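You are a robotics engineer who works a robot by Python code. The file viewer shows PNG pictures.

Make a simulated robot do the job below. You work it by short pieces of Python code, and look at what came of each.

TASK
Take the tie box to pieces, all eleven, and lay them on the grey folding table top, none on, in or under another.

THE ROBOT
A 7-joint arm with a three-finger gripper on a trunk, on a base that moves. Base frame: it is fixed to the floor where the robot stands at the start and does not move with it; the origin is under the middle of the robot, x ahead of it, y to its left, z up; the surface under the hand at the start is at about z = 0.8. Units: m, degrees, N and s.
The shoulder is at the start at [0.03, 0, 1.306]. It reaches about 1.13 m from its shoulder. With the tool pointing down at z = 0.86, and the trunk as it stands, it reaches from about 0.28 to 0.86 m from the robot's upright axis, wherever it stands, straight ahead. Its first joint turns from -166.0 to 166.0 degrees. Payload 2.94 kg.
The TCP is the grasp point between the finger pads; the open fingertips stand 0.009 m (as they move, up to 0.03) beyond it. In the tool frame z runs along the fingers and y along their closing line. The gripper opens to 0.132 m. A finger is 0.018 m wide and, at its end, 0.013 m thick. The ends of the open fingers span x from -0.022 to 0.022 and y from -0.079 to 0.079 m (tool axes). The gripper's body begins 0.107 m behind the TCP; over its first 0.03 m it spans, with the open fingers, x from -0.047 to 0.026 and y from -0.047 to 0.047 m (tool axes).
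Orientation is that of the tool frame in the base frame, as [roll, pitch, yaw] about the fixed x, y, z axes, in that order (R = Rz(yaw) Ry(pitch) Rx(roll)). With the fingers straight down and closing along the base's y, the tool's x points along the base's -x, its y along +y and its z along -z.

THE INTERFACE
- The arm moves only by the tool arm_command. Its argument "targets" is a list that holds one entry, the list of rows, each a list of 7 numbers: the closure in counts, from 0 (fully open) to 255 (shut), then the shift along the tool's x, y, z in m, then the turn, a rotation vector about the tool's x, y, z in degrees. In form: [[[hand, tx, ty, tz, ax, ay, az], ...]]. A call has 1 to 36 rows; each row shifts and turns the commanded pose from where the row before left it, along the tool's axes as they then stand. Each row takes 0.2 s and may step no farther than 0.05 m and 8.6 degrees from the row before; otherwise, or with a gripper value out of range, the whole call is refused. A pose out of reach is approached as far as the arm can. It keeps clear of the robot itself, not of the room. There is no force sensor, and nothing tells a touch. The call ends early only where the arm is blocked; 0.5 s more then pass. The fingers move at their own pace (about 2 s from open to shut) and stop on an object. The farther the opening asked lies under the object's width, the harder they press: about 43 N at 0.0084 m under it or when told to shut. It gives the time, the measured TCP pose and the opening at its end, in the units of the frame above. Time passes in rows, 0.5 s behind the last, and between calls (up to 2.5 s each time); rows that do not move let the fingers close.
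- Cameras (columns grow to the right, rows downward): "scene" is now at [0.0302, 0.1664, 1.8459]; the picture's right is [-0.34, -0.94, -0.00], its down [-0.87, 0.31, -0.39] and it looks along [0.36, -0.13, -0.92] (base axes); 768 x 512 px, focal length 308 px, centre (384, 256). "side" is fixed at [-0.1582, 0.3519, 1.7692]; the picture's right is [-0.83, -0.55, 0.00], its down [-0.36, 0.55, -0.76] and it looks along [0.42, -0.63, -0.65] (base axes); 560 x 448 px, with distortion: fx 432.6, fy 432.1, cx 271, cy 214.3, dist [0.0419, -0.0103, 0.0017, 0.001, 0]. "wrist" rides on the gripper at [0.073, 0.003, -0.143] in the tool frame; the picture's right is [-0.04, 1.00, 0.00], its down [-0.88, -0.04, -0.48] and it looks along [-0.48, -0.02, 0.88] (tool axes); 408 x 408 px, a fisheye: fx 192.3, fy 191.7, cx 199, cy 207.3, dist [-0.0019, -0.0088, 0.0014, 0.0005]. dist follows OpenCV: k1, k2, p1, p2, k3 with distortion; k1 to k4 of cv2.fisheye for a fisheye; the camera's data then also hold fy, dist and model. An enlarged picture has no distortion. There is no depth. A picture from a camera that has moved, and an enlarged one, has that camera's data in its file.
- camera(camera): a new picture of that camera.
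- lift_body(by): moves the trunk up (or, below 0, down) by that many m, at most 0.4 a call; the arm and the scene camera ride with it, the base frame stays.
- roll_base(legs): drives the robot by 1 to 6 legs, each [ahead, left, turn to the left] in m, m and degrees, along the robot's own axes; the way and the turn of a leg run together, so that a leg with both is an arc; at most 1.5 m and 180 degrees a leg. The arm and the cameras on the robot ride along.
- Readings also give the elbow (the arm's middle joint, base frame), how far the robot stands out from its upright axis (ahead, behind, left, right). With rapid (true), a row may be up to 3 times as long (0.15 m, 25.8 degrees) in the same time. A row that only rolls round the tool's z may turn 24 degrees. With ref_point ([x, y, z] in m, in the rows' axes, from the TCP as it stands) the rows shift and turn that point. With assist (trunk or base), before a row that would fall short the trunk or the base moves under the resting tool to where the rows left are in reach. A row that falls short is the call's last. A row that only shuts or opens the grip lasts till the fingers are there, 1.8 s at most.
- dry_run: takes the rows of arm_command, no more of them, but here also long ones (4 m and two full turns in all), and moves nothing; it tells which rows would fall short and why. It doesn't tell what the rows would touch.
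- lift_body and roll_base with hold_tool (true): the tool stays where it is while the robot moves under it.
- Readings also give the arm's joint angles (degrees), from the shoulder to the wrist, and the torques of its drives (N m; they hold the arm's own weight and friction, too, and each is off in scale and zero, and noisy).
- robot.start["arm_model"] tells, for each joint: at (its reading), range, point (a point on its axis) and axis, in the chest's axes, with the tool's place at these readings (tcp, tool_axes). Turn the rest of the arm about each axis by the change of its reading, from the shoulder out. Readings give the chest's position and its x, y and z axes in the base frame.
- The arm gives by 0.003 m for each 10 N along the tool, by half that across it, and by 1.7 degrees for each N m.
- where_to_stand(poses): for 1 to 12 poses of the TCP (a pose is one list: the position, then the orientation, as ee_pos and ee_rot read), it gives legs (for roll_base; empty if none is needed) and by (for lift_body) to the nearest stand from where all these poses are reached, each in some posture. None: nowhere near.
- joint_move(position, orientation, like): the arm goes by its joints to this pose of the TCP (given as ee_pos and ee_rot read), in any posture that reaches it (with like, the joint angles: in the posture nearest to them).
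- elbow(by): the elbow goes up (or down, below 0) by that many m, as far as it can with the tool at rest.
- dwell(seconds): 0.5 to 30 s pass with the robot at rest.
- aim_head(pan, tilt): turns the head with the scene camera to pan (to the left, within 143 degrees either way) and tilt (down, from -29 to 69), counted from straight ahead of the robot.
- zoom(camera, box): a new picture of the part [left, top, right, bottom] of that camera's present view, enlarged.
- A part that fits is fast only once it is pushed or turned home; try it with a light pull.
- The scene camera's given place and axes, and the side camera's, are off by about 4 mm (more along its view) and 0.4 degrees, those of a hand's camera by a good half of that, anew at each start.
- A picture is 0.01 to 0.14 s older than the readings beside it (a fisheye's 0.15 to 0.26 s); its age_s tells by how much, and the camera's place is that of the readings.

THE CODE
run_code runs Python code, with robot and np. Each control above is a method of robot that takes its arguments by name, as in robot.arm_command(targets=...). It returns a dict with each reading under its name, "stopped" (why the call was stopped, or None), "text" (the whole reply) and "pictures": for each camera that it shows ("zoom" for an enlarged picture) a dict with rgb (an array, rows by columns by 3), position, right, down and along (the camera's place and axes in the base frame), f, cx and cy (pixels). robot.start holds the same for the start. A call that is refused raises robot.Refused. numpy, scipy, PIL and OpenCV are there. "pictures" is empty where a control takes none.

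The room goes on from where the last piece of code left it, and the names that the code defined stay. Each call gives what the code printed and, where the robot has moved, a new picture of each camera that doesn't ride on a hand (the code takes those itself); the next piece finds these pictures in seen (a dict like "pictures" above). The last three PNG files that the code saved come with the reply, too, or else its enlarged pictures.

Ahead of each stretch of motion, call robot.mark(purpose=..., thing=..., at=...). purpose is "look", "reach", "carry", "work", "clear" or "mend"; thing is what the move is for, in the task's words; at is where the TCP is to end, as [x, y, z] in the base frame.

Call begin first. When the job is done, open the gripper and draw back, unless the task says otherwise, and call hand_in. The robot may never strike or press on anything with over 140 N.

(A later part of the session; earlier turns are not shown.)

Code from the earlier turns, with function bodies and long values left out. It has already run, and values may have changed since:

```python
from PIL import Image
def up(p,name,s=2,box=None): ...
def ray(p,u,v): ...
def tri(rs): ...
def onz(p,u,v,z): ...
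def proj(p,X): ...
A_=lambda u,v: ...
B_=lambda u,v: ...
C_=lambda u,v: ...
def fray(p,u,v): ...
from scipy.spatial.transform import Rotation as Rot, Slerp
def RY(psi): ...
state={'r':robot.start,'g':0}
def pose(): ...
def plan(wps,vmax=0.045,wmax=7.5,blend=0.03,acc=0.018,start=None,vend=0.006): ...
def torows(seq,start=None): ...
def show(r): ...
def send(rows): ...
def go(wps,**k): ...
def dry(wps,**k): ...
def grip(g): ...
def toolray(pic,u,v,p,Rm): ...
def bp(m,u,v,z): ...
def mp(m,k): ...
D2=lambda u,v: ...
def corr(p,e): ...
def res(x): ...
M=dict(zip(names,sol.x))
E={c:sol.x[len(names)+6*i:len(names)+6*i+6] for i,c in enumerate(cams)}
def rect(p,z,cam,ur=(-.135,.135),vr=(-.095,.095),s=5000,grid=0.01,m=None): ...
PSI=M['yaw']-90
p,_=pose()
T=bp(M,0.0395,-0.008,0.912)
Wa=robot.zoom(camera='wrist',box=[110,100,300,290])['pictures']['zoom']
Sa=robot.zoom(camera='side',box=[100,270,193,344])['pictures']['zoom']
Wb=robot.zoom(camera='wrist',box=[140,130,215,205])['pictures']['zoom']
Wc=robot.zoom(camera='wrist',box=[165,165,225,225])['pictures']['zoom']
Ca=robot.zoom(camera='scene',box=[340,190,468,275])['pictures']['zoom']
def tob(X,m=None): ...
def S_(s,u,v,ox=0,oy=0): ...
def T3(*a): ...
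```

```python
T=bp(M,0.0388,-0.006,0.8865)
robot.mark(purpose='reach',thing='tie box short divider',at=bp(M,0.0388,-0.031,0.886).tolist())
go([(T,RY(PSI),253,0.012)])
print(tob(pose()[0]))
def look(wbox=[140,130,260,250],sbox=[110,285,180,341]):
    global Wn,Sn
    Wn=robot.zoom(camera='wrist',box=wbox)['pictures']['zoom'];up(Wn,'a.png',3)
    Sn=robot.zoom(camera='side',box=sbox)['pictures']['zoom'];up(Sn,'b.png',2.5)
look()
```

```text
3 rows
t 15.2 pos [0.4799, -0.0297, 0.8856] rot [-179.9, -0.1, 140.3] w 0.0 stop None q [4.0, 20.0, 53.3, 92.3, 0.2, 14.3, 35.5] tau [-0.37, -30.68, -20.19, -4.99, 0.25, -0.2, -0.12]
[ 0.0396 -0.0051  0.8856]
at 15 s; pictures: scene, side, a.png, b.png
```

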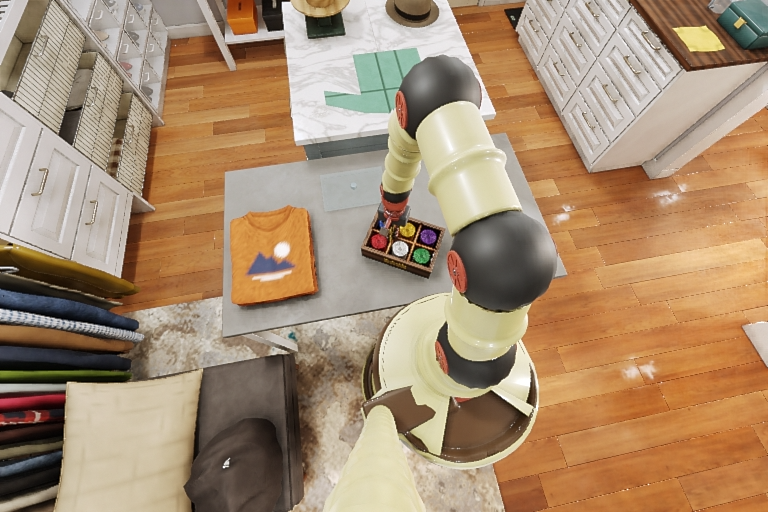

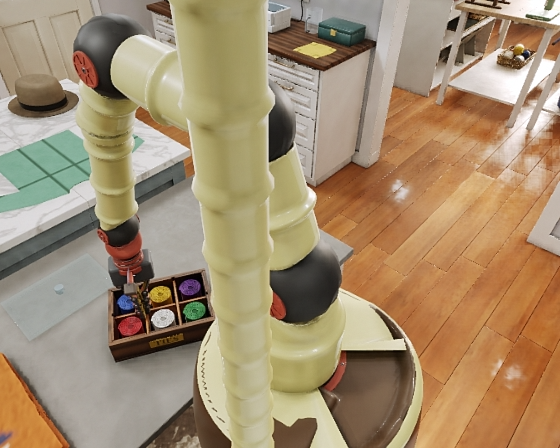

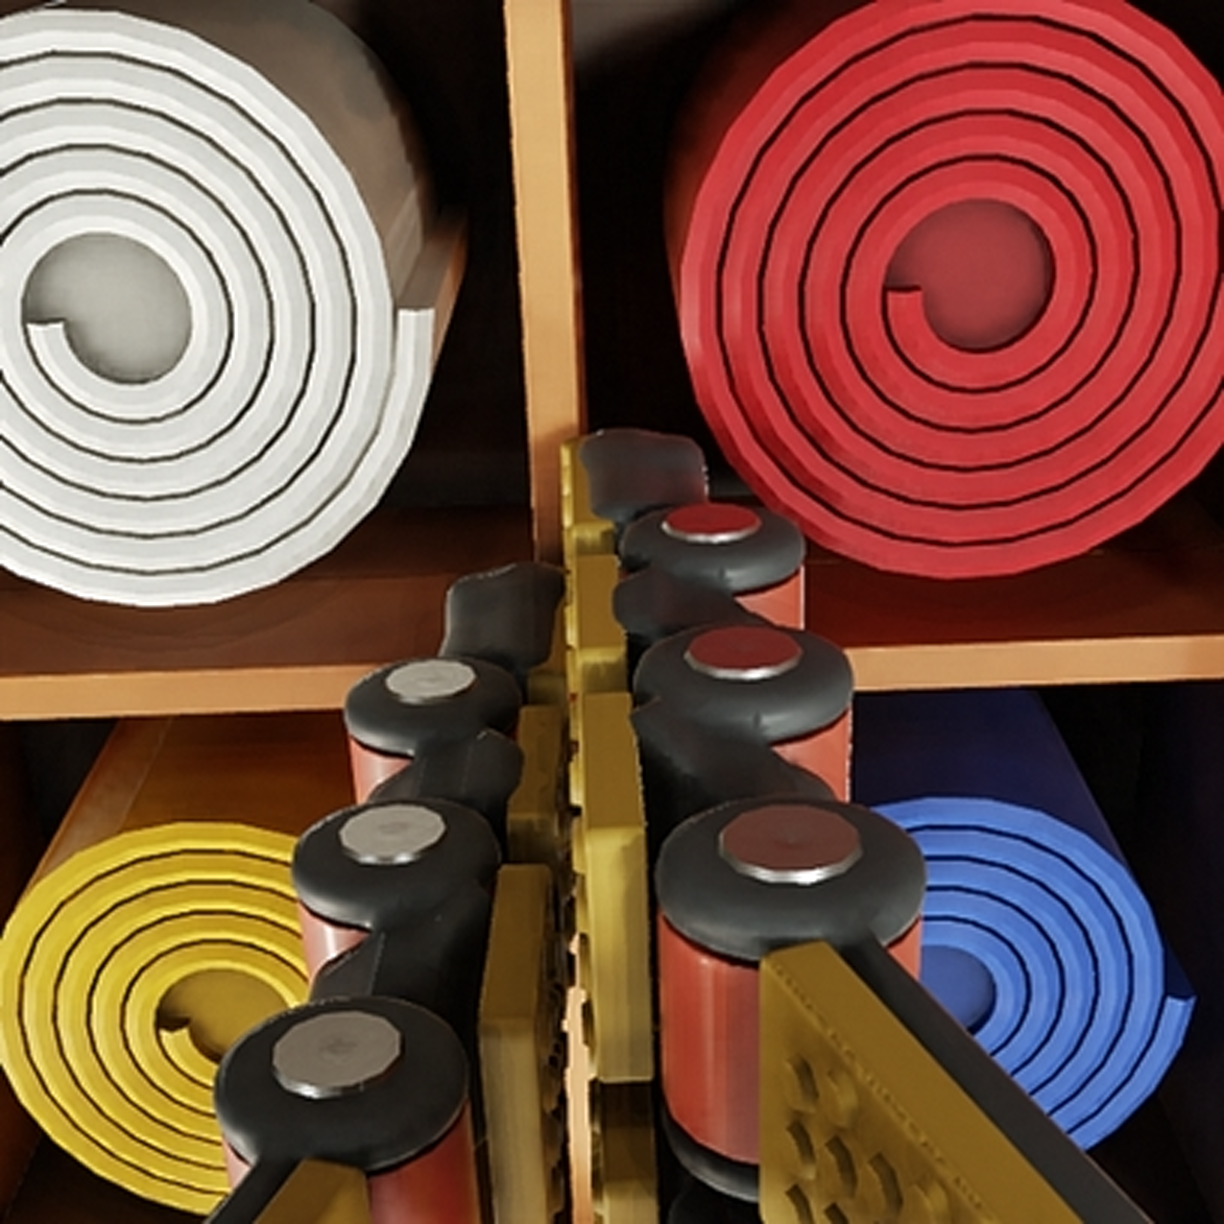

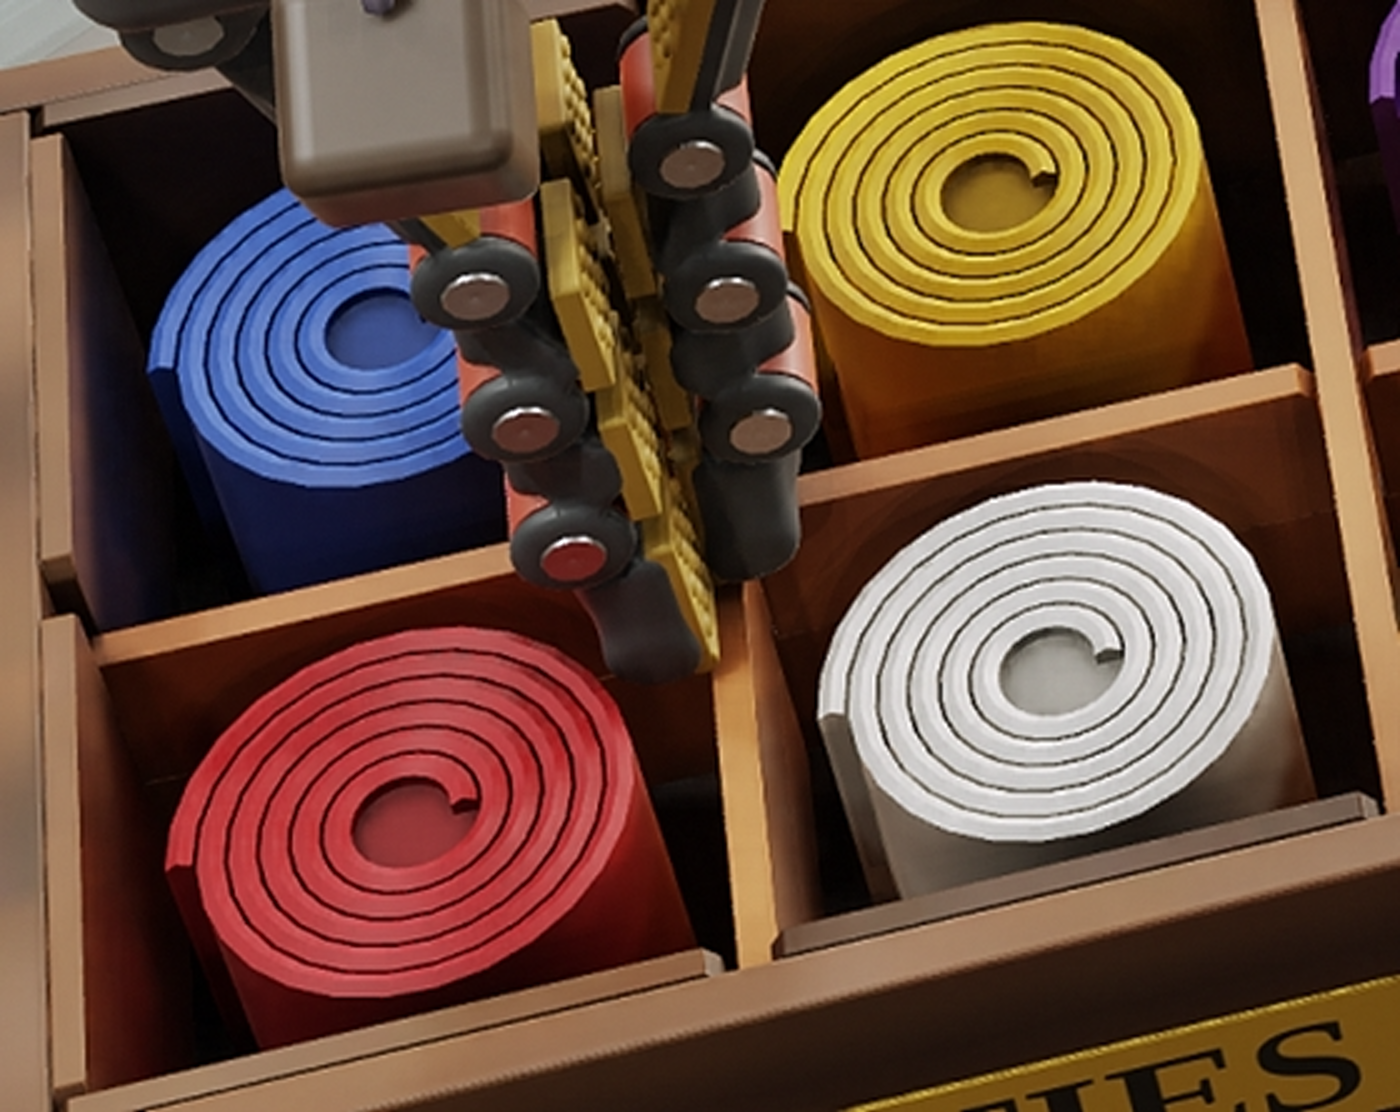

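```python
print('tip pad',T3(('wrist',Wn,C_(561,446)),('side',Sn,S_(2.5,720,665))))
print('white end',T3(('wrist',Wn,C_(417,309)),('side',Sn,S_(2.5,832,713))))
print('red in end',T3(('wrist',Wn,C_(904,290)),('side',Sn,S_(2.5,464,801))))
# heights of the long divider's top: its two edges seen from both cameras
for z in (0.856,0.858,0.860):
    f=lambda c,p,uv:tob(onz(corr(p,E[c]),*uv,z))[:2]
    print(z,'wrist',f('wrist',Wn,C_(200,672)),f('wrist',Wn,C_(200,712)),f('wrist',Wn,C_(1000,646)),f('wrist',Wn,C_(1000,686)),'side',f('side',Sn,S_(2.5,1000,433)),f('side',Sn,S_(2.5,1000,462)),f('side',Sn,S_(2.5,300,591)),f('side',Sn,S_(2.5,300,620)))
```

```text
tip pad (array([ 0.0401, -0.0256,  0.861 ]), array([0.0005, 0.0005]))
white end (array([ 0.0274, -0.0394,  0.8639]), array([0., 0.]))
red in end (array([ 0.0718, -0.0392,  0.8633]), array([0.0005, 0.0005]))
0.856 wrist [ 0.0006 -0.0012] [-0.0001  0.0034] [ 0.0838 -0.0008] [0.0841 0.0038] side [0.0036 0.0046] [ 0.004  -0.0001] [0.0918 0.0051] [0.092  0.0005]
0.858 wrist [ 0.0011 -0.0021] [0.0005 0.0024] [ 0.0834 -0.0017] [0.0837 0.0028] side [0.0034 0.0029] [ 0.0039 -0.0017] [0.0915 0.0035] [ 0.0916 -0.0011]
0.86 wrist [ 0.0016 -0.003 ] [0.001  0.0015] [ 0.0829 -0.0026] [0.0832 0.0019] side [0.0032 0.0013] [ 0.0037 -0.0034] [0.0911 0.0018] [ 0.0913 -0.0028]
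at 15 s; pictures: none, as the robot has not moved
```

```python
robot.mark(purpose='work',thing='ties beside the short divider',at=bp(M,0.0388,-0.031,0.8848).tolist())
seq=plan([(bp(M,0.0390,-0.012,0.8848),RY(PSI),253,0.01),(bp(M,0.0388,-0.031,0.8848),RY(PSI),253,0.01)])
rows=torows(seq)+[[236,0,0,0,0,0,0]]
send(rows)
print(tob(pose()[0]))
look(wbox=[130,130,270,270])
```

```text
t 16.5 pos [0.4602, -0.0126, 0.8849] rot [-179.9, 0.1, 139.8] w 0.0101 stop None q [1.9, 18.3, 54.5, 94.8, -0.3, 12.2, 38.6] tau [0.1, -26.65, -18.88, -5.25, 0.21, -0.29, -0.2]
[ 0.0401 -0.0312  0.8849]
at 17 s; pictures: scene, side, a.png, b.png
```

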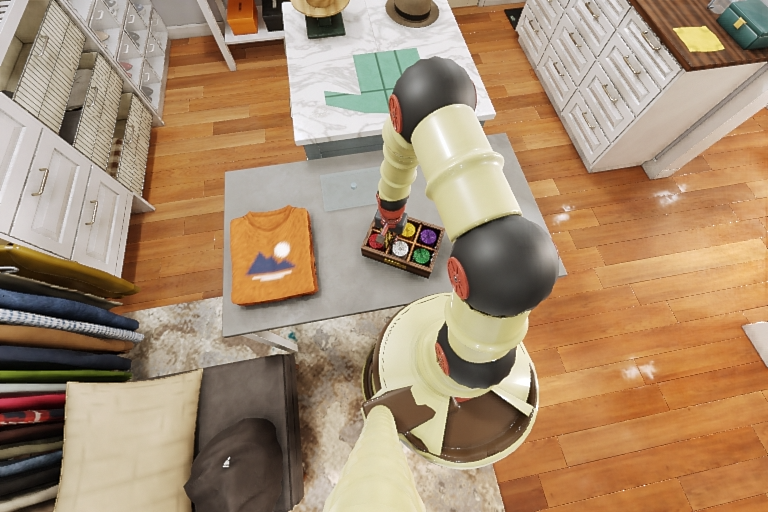

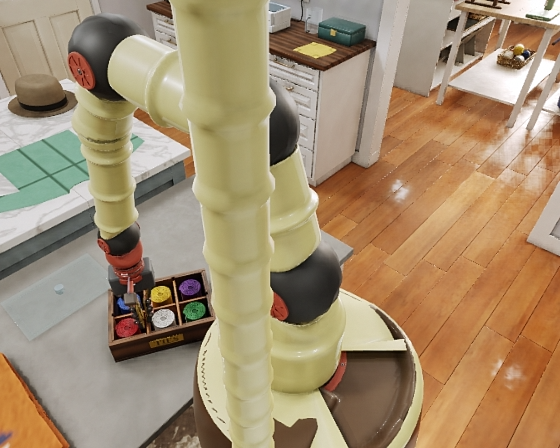

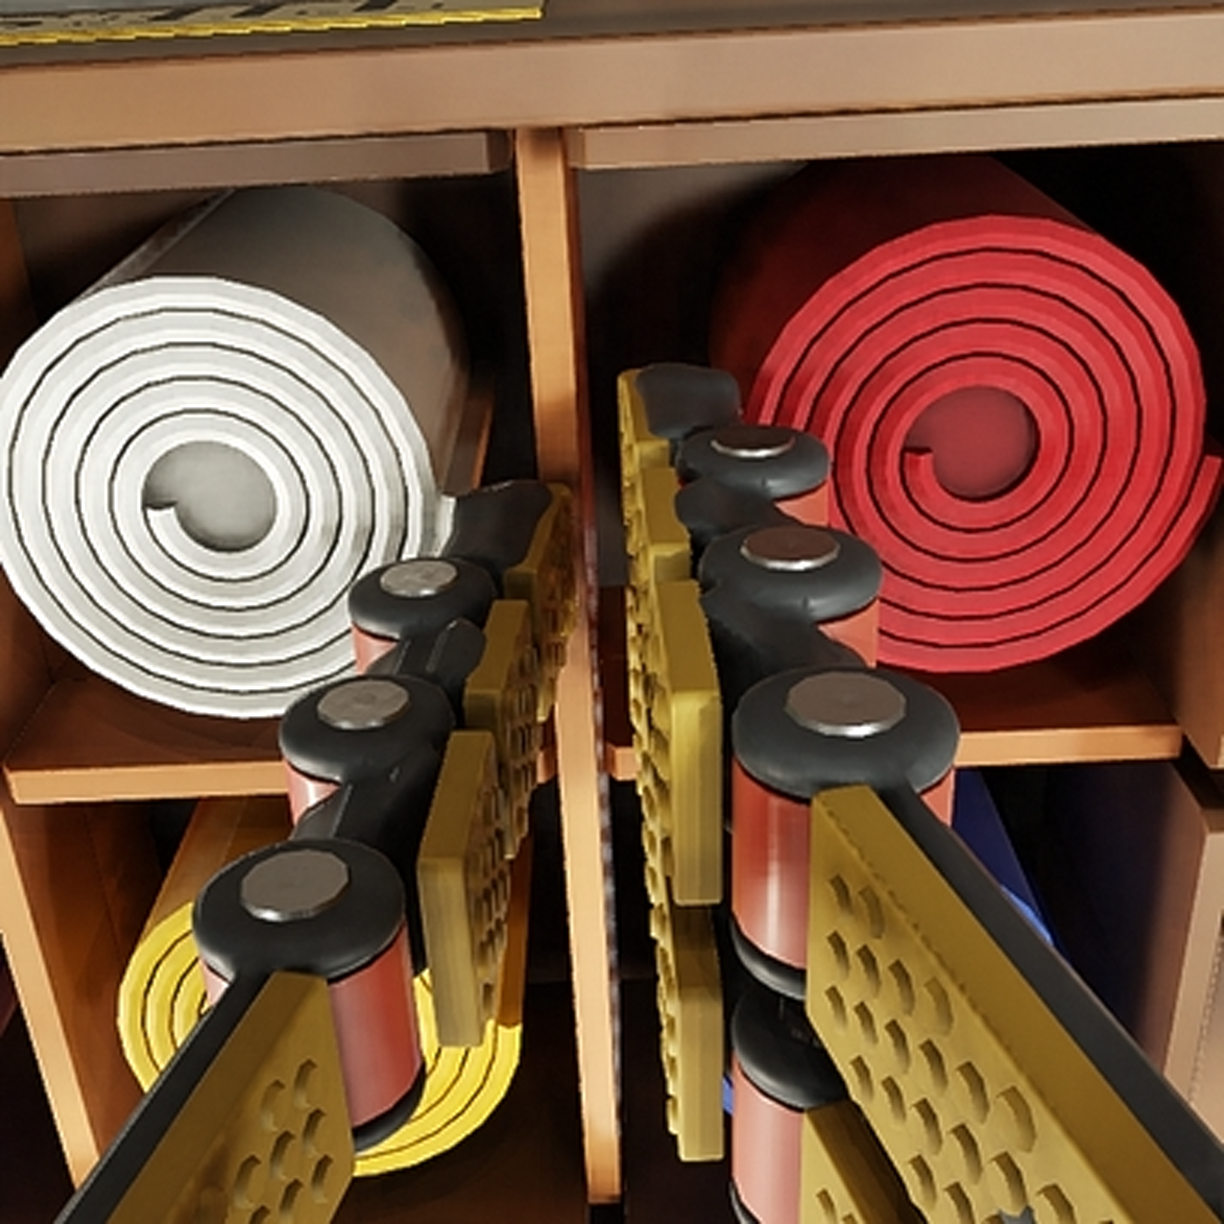

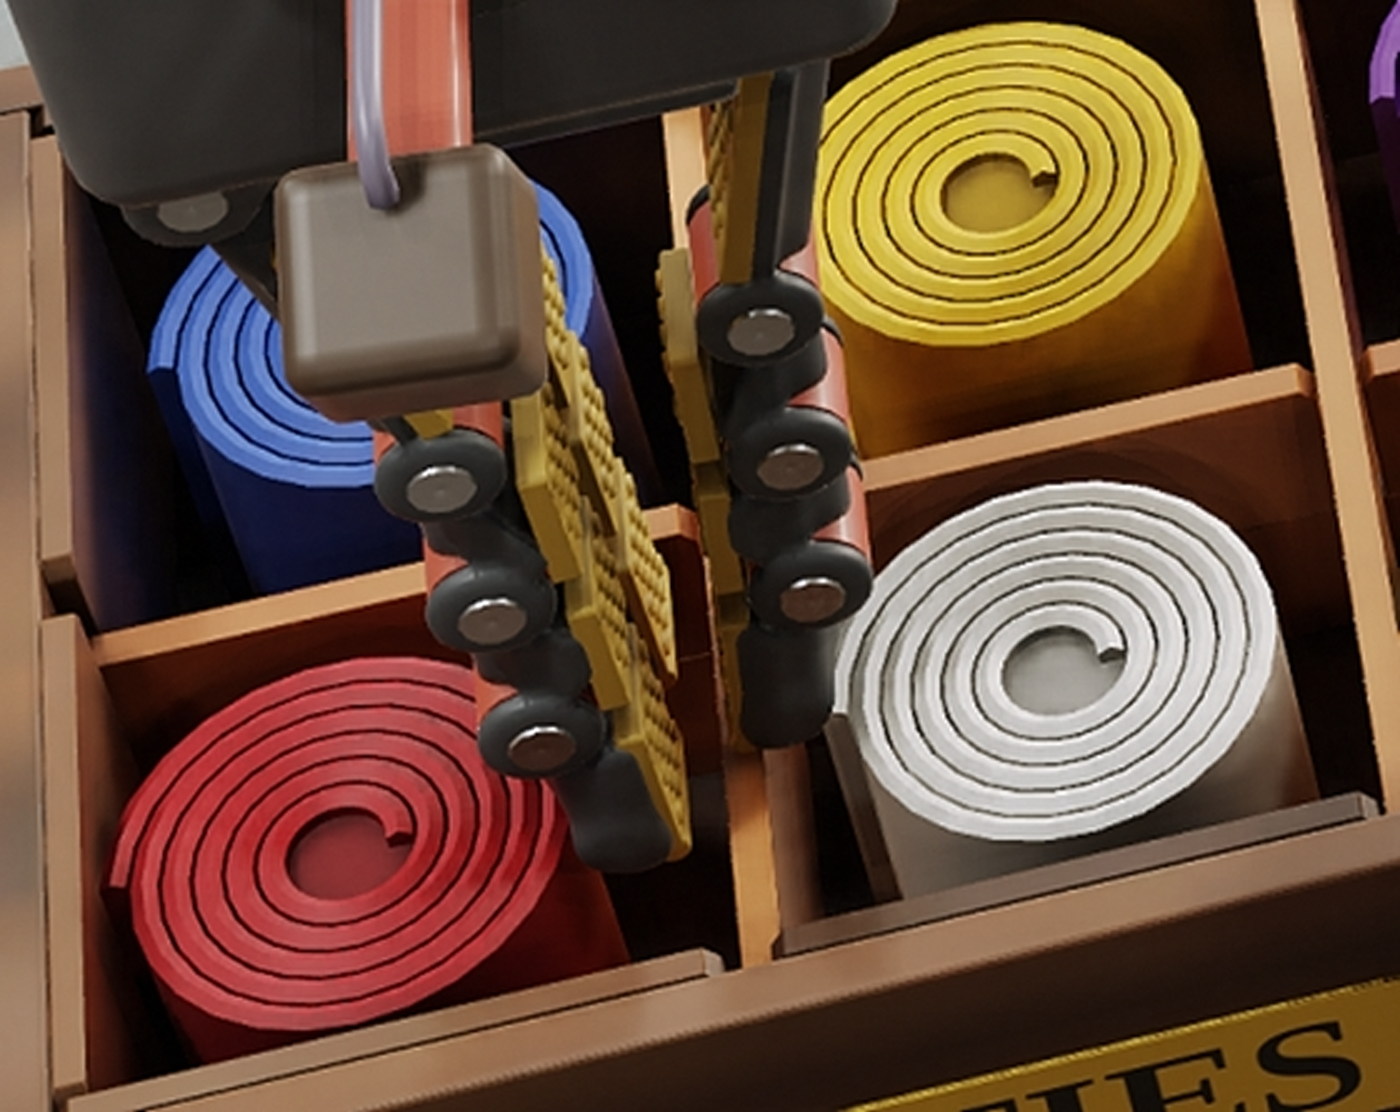

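```python
p,Rm=pose()
for nm,uv,x in [('thumb tip +x',(572,490),0.009),('f1 tip +x',(618,378),0.022)]:
    o,d=toolray(Wn,*C_(*uv),p,Rm);print(nm,o+d*(x-o[0])/d[0])
    print('  box',tob(onz(corr(Wn,E['wrist']),*C_(*uv),0.860)))
print('div',tob(onz(corr(Wn,E['wrist']),*C_(535,400),0.8587)),tob(onz(corr(Wn,E['wrist']),*C_(580,400),0.8587)))
print('red',tob(onz(corr(Wn,E['wrist']),*C_(970,445),0.8635)),'white',tob(onz(corr(Wn,E['wrist']),*C_(210,497),0.8635)))
print('side: red',tob(onz(corr(Sn,E['side']),*S_(2.5,347,856),0.8635)),'white',tob(onz(corr(Sn,E['side']),*S_(2.5,1062,670),0.8635)))
print(Wn['position'],p,state['r']['text'])
Wq=robot.zoom(camera='wrist',box=[170,160,230,220])['pictures']['zoom'];up(Wq,'a.png',3)
```

```text
thumb tip +x [ 0.009  -0.0028  0.0229]
  box [ 0.0402 -0.0383  0.86  ]
f1 tip +x [0.022  0.0031 0.0233]
  box [ 0.0461 -0.0515  0.86  ]
div [ 0.0365 -0.0489  0.8587] [ 0.0417 -0.0487  0.8587]
red [ 0.0856 -0.0428  0.8635] white [-0.0013 -0.0408  0.8635]
side: red [ 0.0866 -0.0434  0.8635] white [-0.0009 -0.0409  0.8635]
[0.4069 0.0373 1.0273] [ 0.4602 -0.0126  0.8849] clock: 16.5
ee_pos: [0.4602, -0.0126, 0.8849]
ee_rot: [-179.9, 0.1, 139.8]
grip_width: 0.0101
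joint angles: [1.9, 18.3, 54.5, 94.8, -0.3, 12.2, 38.6]
joint torques: [0.1, -26.65, -18.88, -5.25, 0.21, -0.29, -0.2]
elbow: [0.3269, -0.0117, 1.5449]
joints allow a turn about the tool's z of: [130.0, -210.0]
trunk travel left (down, up): [-0.37, 0.17]
robot x, y, heading: [0.0005, 0.0031, 0.0]
stands out: [0.509, 0.27, 0.276, 0.27]
chest position: [0.0058, 0.0012, 1.3093]
chest axes: [[1.0, 0.0, -0.0041], [0.0, 1.0, -0.0009], [0.0041, 0.0009, 1.0]]
head pan, tilt: [-19.8, 67.1]
at 17 s; pictures: a.png
```

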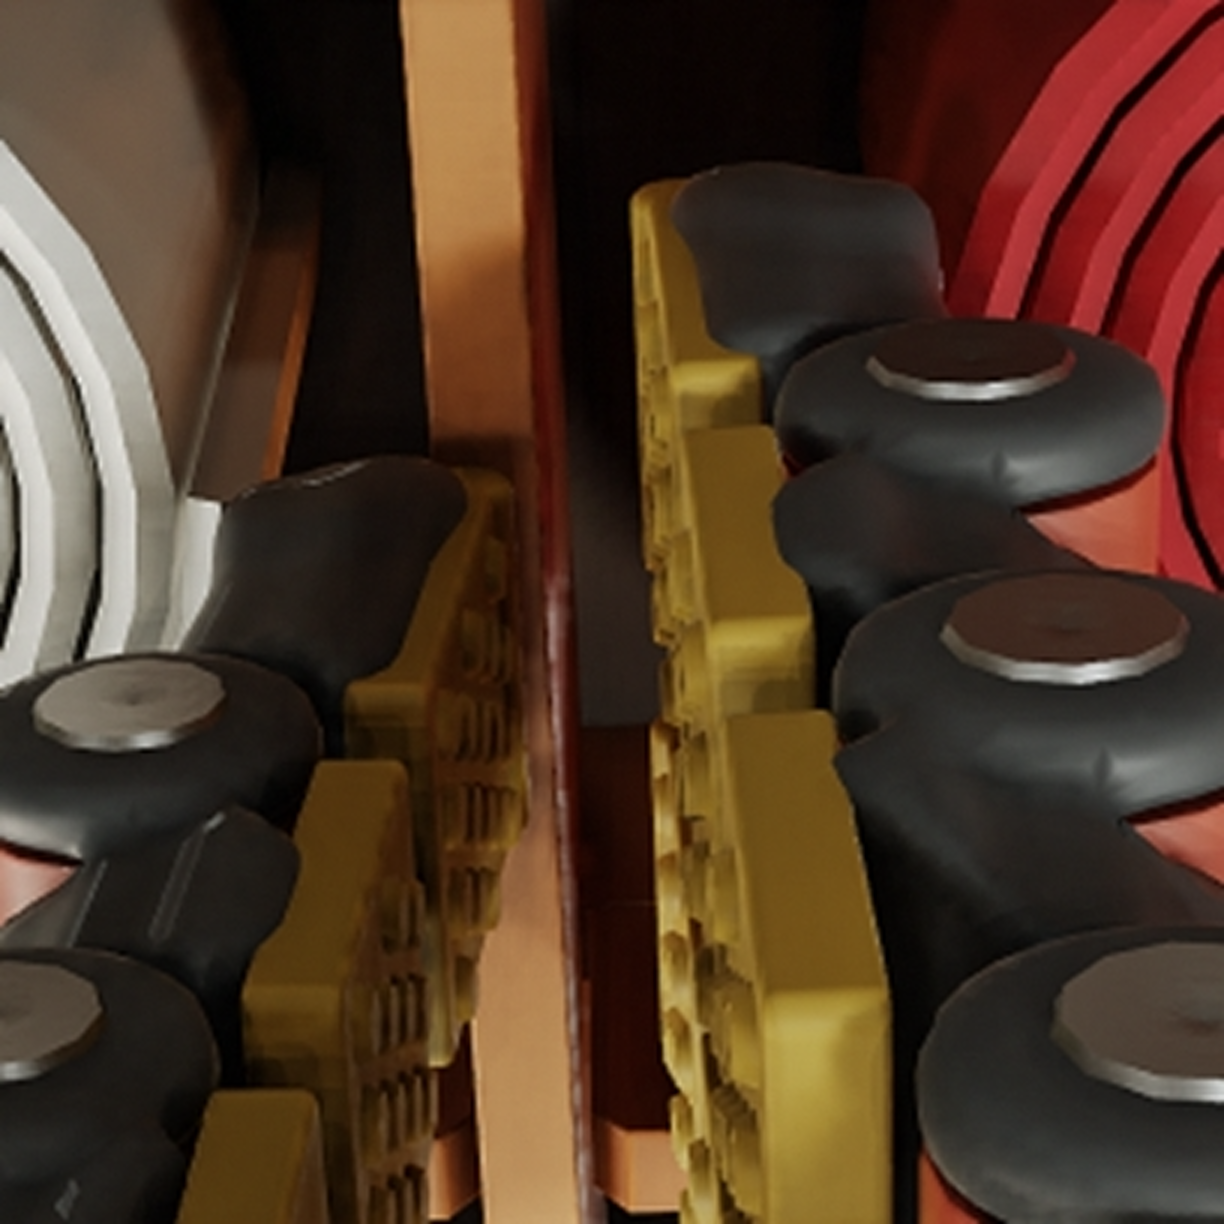

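```python
print('knuckle f1',T3(('wrist',Wn,C_(752,441)),('side',Sn,S_(2.5,541,747))))
print('knuckle2 f1',T3(('wrist',Wn,C_(789,546)),('side',Sn,S_(2.5,492,619))))
print('knuckle3 f1',T3(('wrist',Wn,C_(845,702)),('side',Sn,S_(2.5,439,485))))
print('knuckle th',T3(('wrist',Wn,C_(419,577)),('side',Sn,S_(2.5,811,596))))
print('knuckle2 th',T3(('wrist',Wn,C_(364,705)),('side',Sn,S_(2.5,790,465))))
print('knuckle3 th',T3(('wrist',Wn,C_(294,884)),('side',Sn,S_(2.5,761,331))))
print('tip',T3(('wrist',Wn,C_(618,378)),('side',Sn,S_(2.5,691,853))))
print('TCP',tob(pose()[0]))
```

```text
knuckle f1 (array([ 0.0588, -0.0534,  0.8884]), array([0.0001, 0.0001]))
knuckle2 f1 (array([ 0.0593, -0.0537,  0.9148]), array([0.0001, 0.0001]))
knuckle3 f1 (array([ 0.0599, -0.0546,  0.9422]), array([0.0001, 0.0001]))
knuckle th (array([ 0.0255, -0.0412,  0.8896]), array([0., 0.]))
knuckle2 th (array([ 0.0234, -0.0409,  0.9147]), array([0.0001, 0.0001]))
knuckle3 th (array([ 0.0222, -0.0414,  0.9408]), array([0.0001, 0.0001]))
tip (array([ 0.0463, -0.051 ,  0.8581]), array([0.0002, 0.0002]))
TCP [ 0.0401 -0.0312  0.8849]
at 17 s; pictures: none, as the robot has not moved
```

```python
go([(bp(M,0.0372,-0.031,0.8860),RY(PSI),236,0.004)])
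print(tob(pose()[0]))
look(wbox=[130,130,270,270])
```

```text
1 rows
t 17.0 pos [0.4574, -0.0159, 0.8855] rot [179.7, -0.1, 140.4] w 0.0101 stop None q [2.5, 17.9, 54.7, 95.2, 1.9, 11.8, 35.3] tau [0.06, -29.02, -20.14, -4.43, 0.25, -0.2, -0.1]
[ 0.0357 -0.0312  0.8855]
at 17 s; pictures: scene, side, a.png, b.png
```

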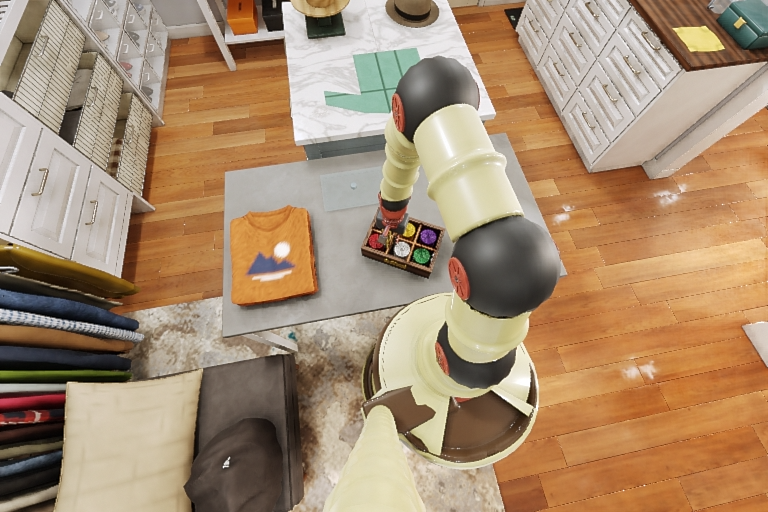

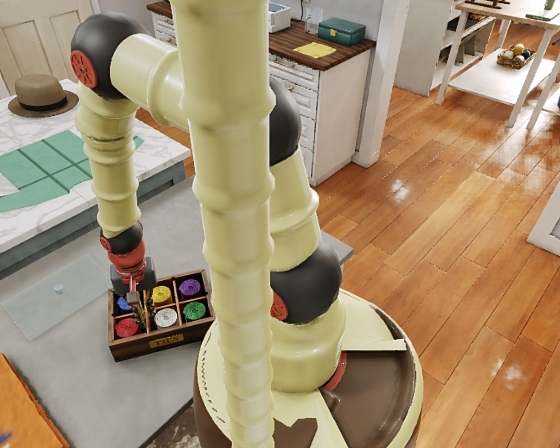

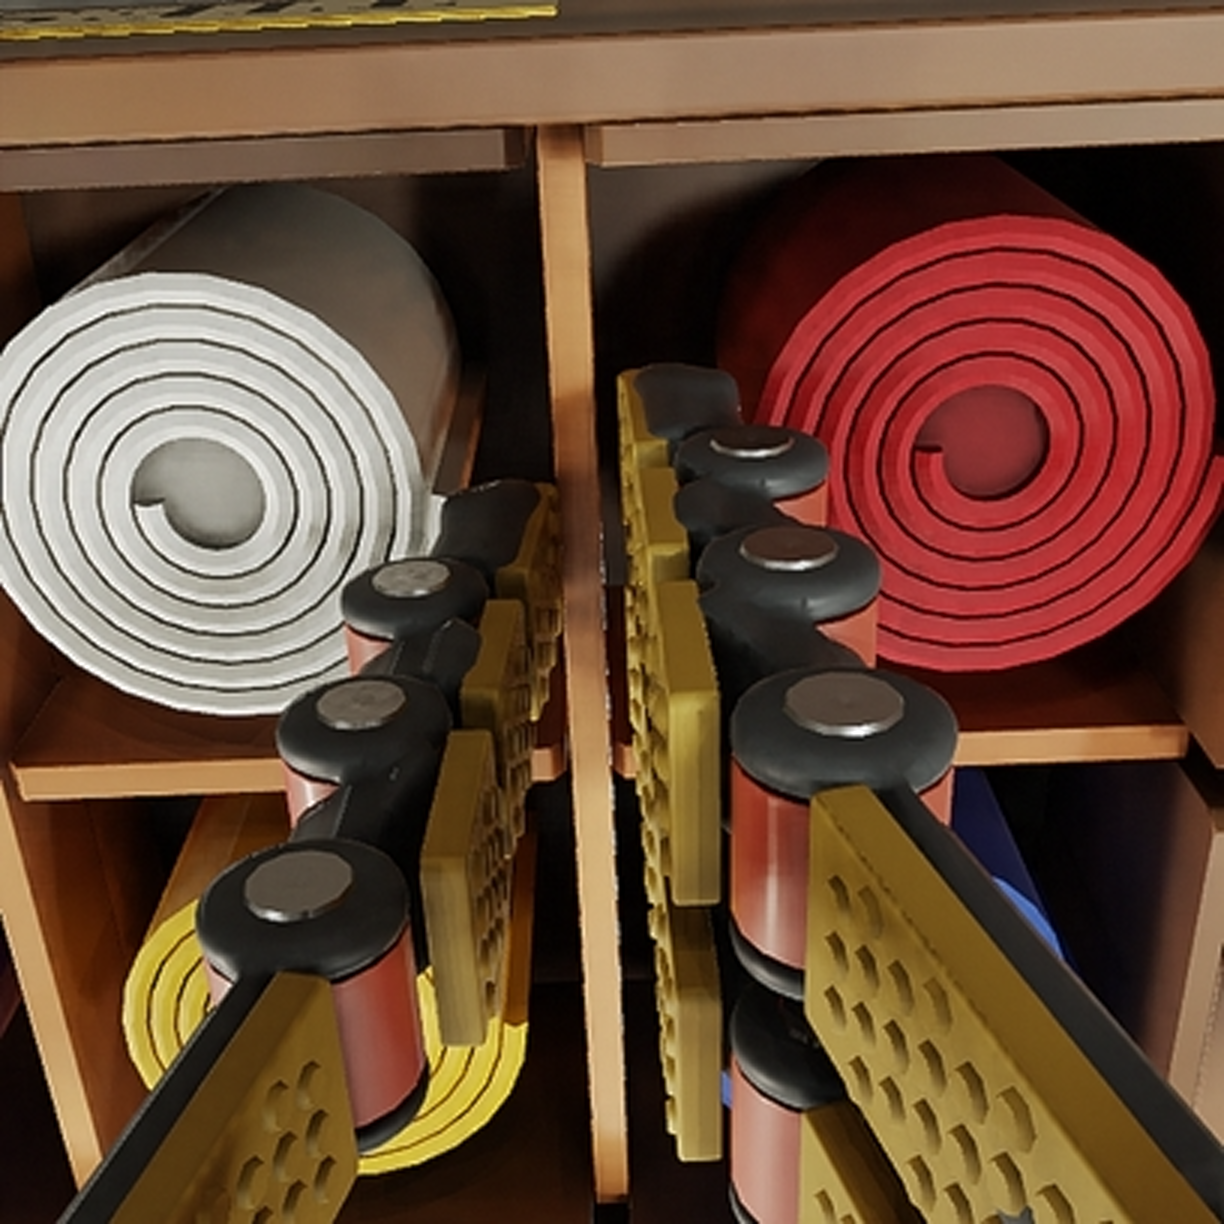

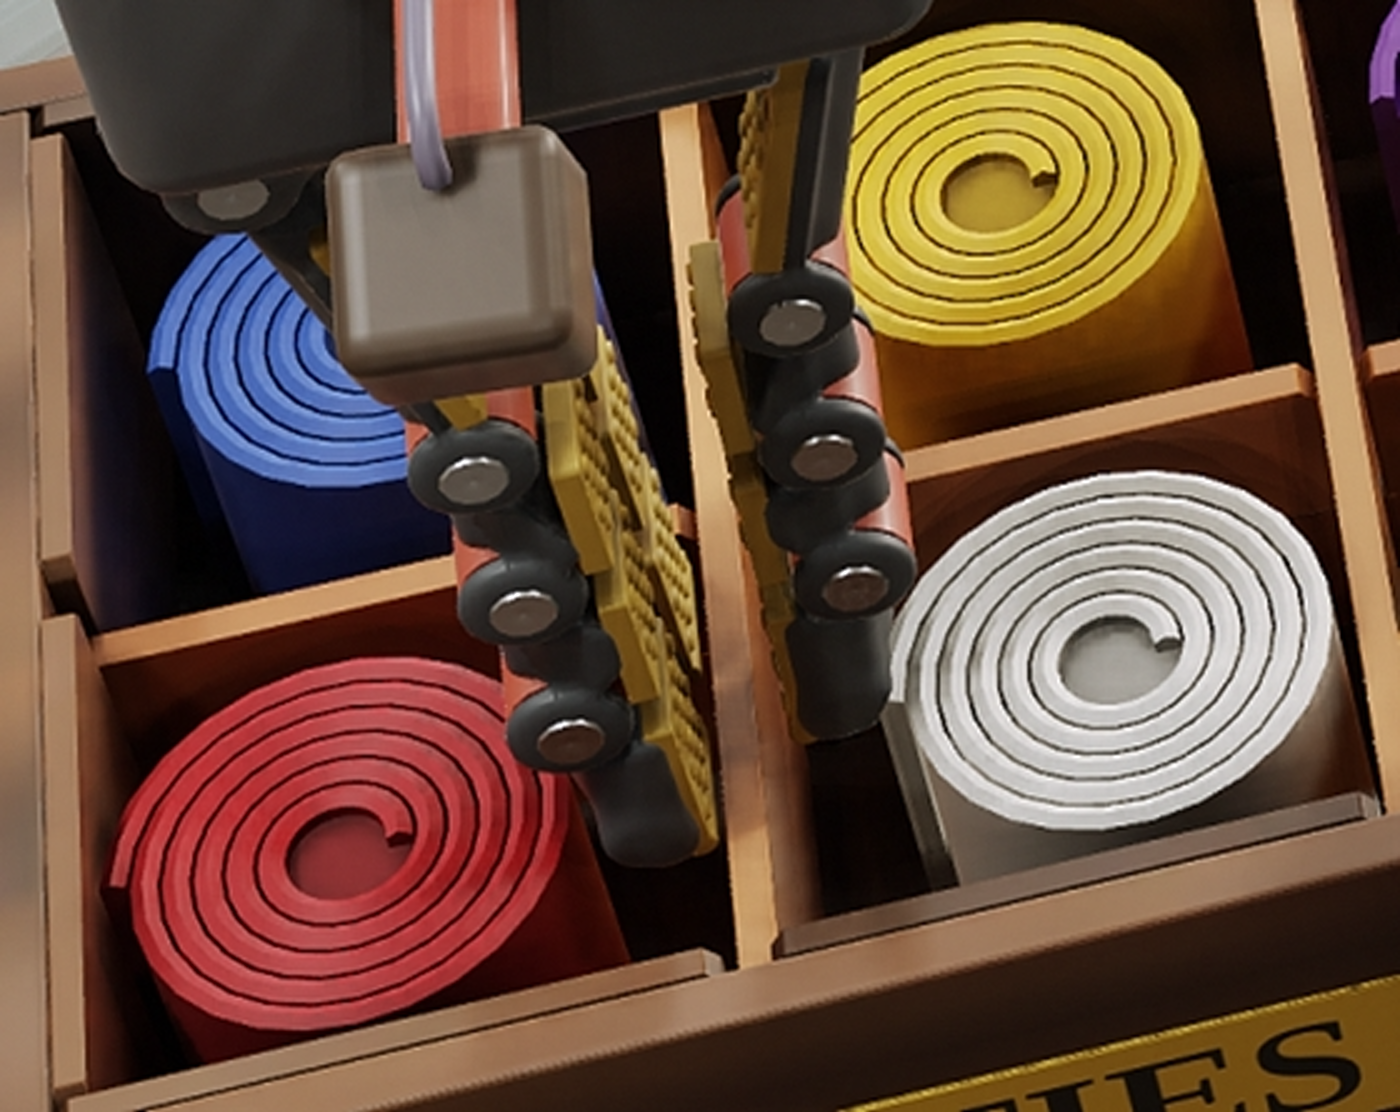

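```python
robot.mark(purpose='reach',thing='tie box short divider',at=bp(M,0.037,-0.031,0.8715).tolist())
send([[236,0,0.0006,0.005,0,0,0],[236,0,0,0.005,0,0,0],[236,0,0,0.004,0,0,0]])
print(tob(pose()[0]))
look(wbox=[130,130,270,270])
```

```text
t 18.0 pos [0.4581, -0.0155, 0.8719] rot [179.7, 0.0, 140.4] w 0.0101 stop None q [2.5, 19.7, 55.2, 93.9, 1.9, 10.9, 35.3] tau [-0.02, -28.34, -19.22, -5.64, 0.22, -0.3, -0.14]
[ 0.0365 -0.0309  0.8719]
at 18 s; pictures: scene, side, a.png, b.png
```

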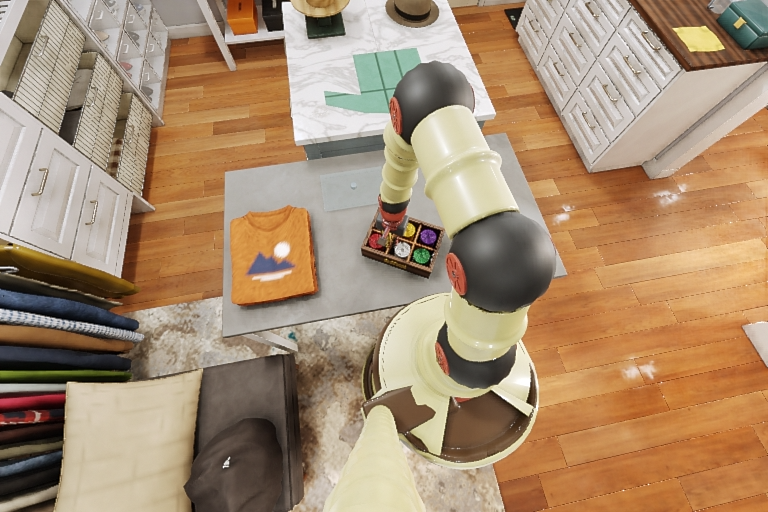

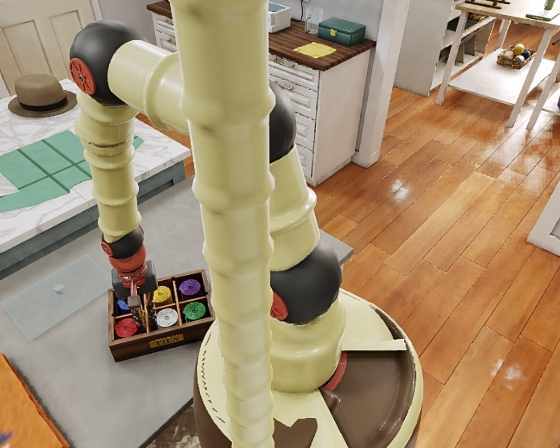

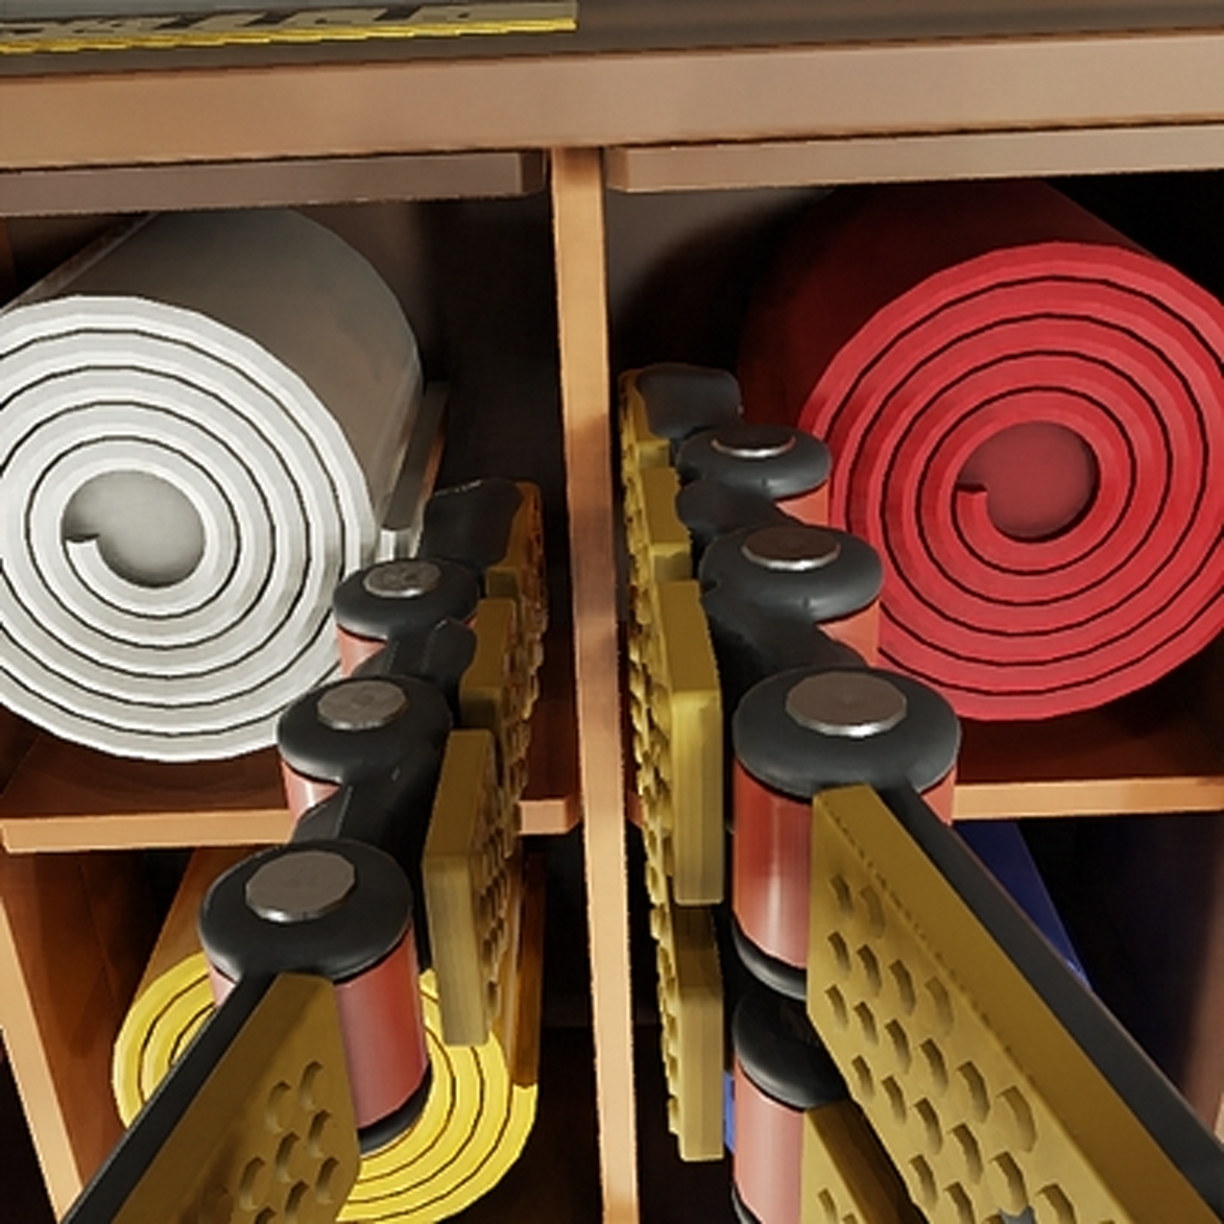

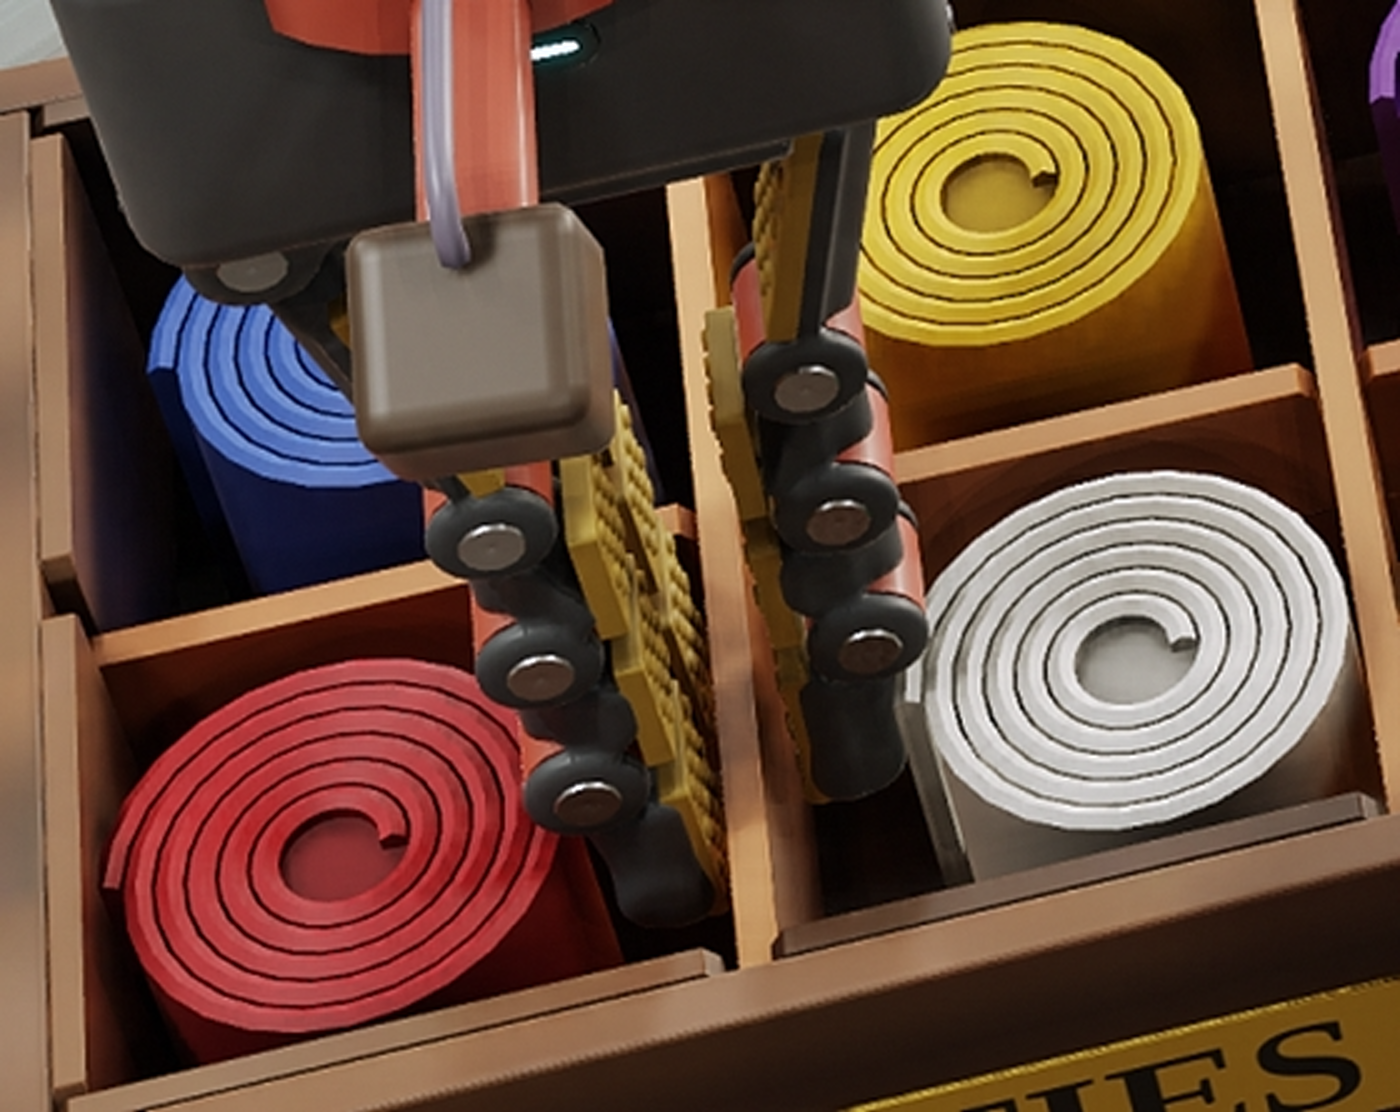

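```python
send([[255,0,0.0009,0,0,0,0],[255,0,0,0,0,0,0],[255,0,0,0,0,0,0],[255,0,0,0,0,0,0]])
pg,Rg=pose();print(tob(pg))
ev=np.array([0.159,0.987,0]);ev/=np.linalg.norm(ev);nv=np.array([ev[1],-ev[0],0]);ZT=M['z0']
PT=np.degrees(np.arctan2(nv[1],nv[0]))
def tp(n,e,z):return n*nv+e*ev+[0,0,z]
def tilt(psi,phi):return RY(psi)@Rot.from_euler('x',phi,degrees=True).as_matrix()
print(tilt(PT,-60))
robot.mark(purpose='carry',thing='tie box short divider',at=tp(0.385,-0.255,0.836).tolist())
go([(pg+[0,0,0.035],RY(PSI),255,0.012)])
look(wbox=[110,110,290,290],sbox=[100,270,193,344])
```

```text
t 19.5 pos [0.4576, -0.0151, 0.8706] rot [179.8, -0.1, 140.4] w 0.0047 stop None q [2.3, 19.8, 55.2, 93.8, 1.7, 10.9, 35.7] tau [-0.44, -29.35, -19.2, -4.48, 0.13, -0.18, -0.09]
[ 0.0365 -0.0316  0.8706]
[[-0.9873  0.0795  0.1377]
 [ 0.159   0.4936  0.855 ]
 [ 0.      0.866  -0.5   ]]
4 rows
t 20.7 pos [0.459, -0.0146, 0.906] rot [-179.7, 0.0, 140.3] w 0.0047 stop None q [2.0, 15.8, 53.3, 96.7, -0.7, 14.2, 38.5] tau [-1.28, -27.62, -20.24, -5.29, 0.06, -0.16, -0.14]
at 21 s; pictures: scene, side, a.png, b.png
```

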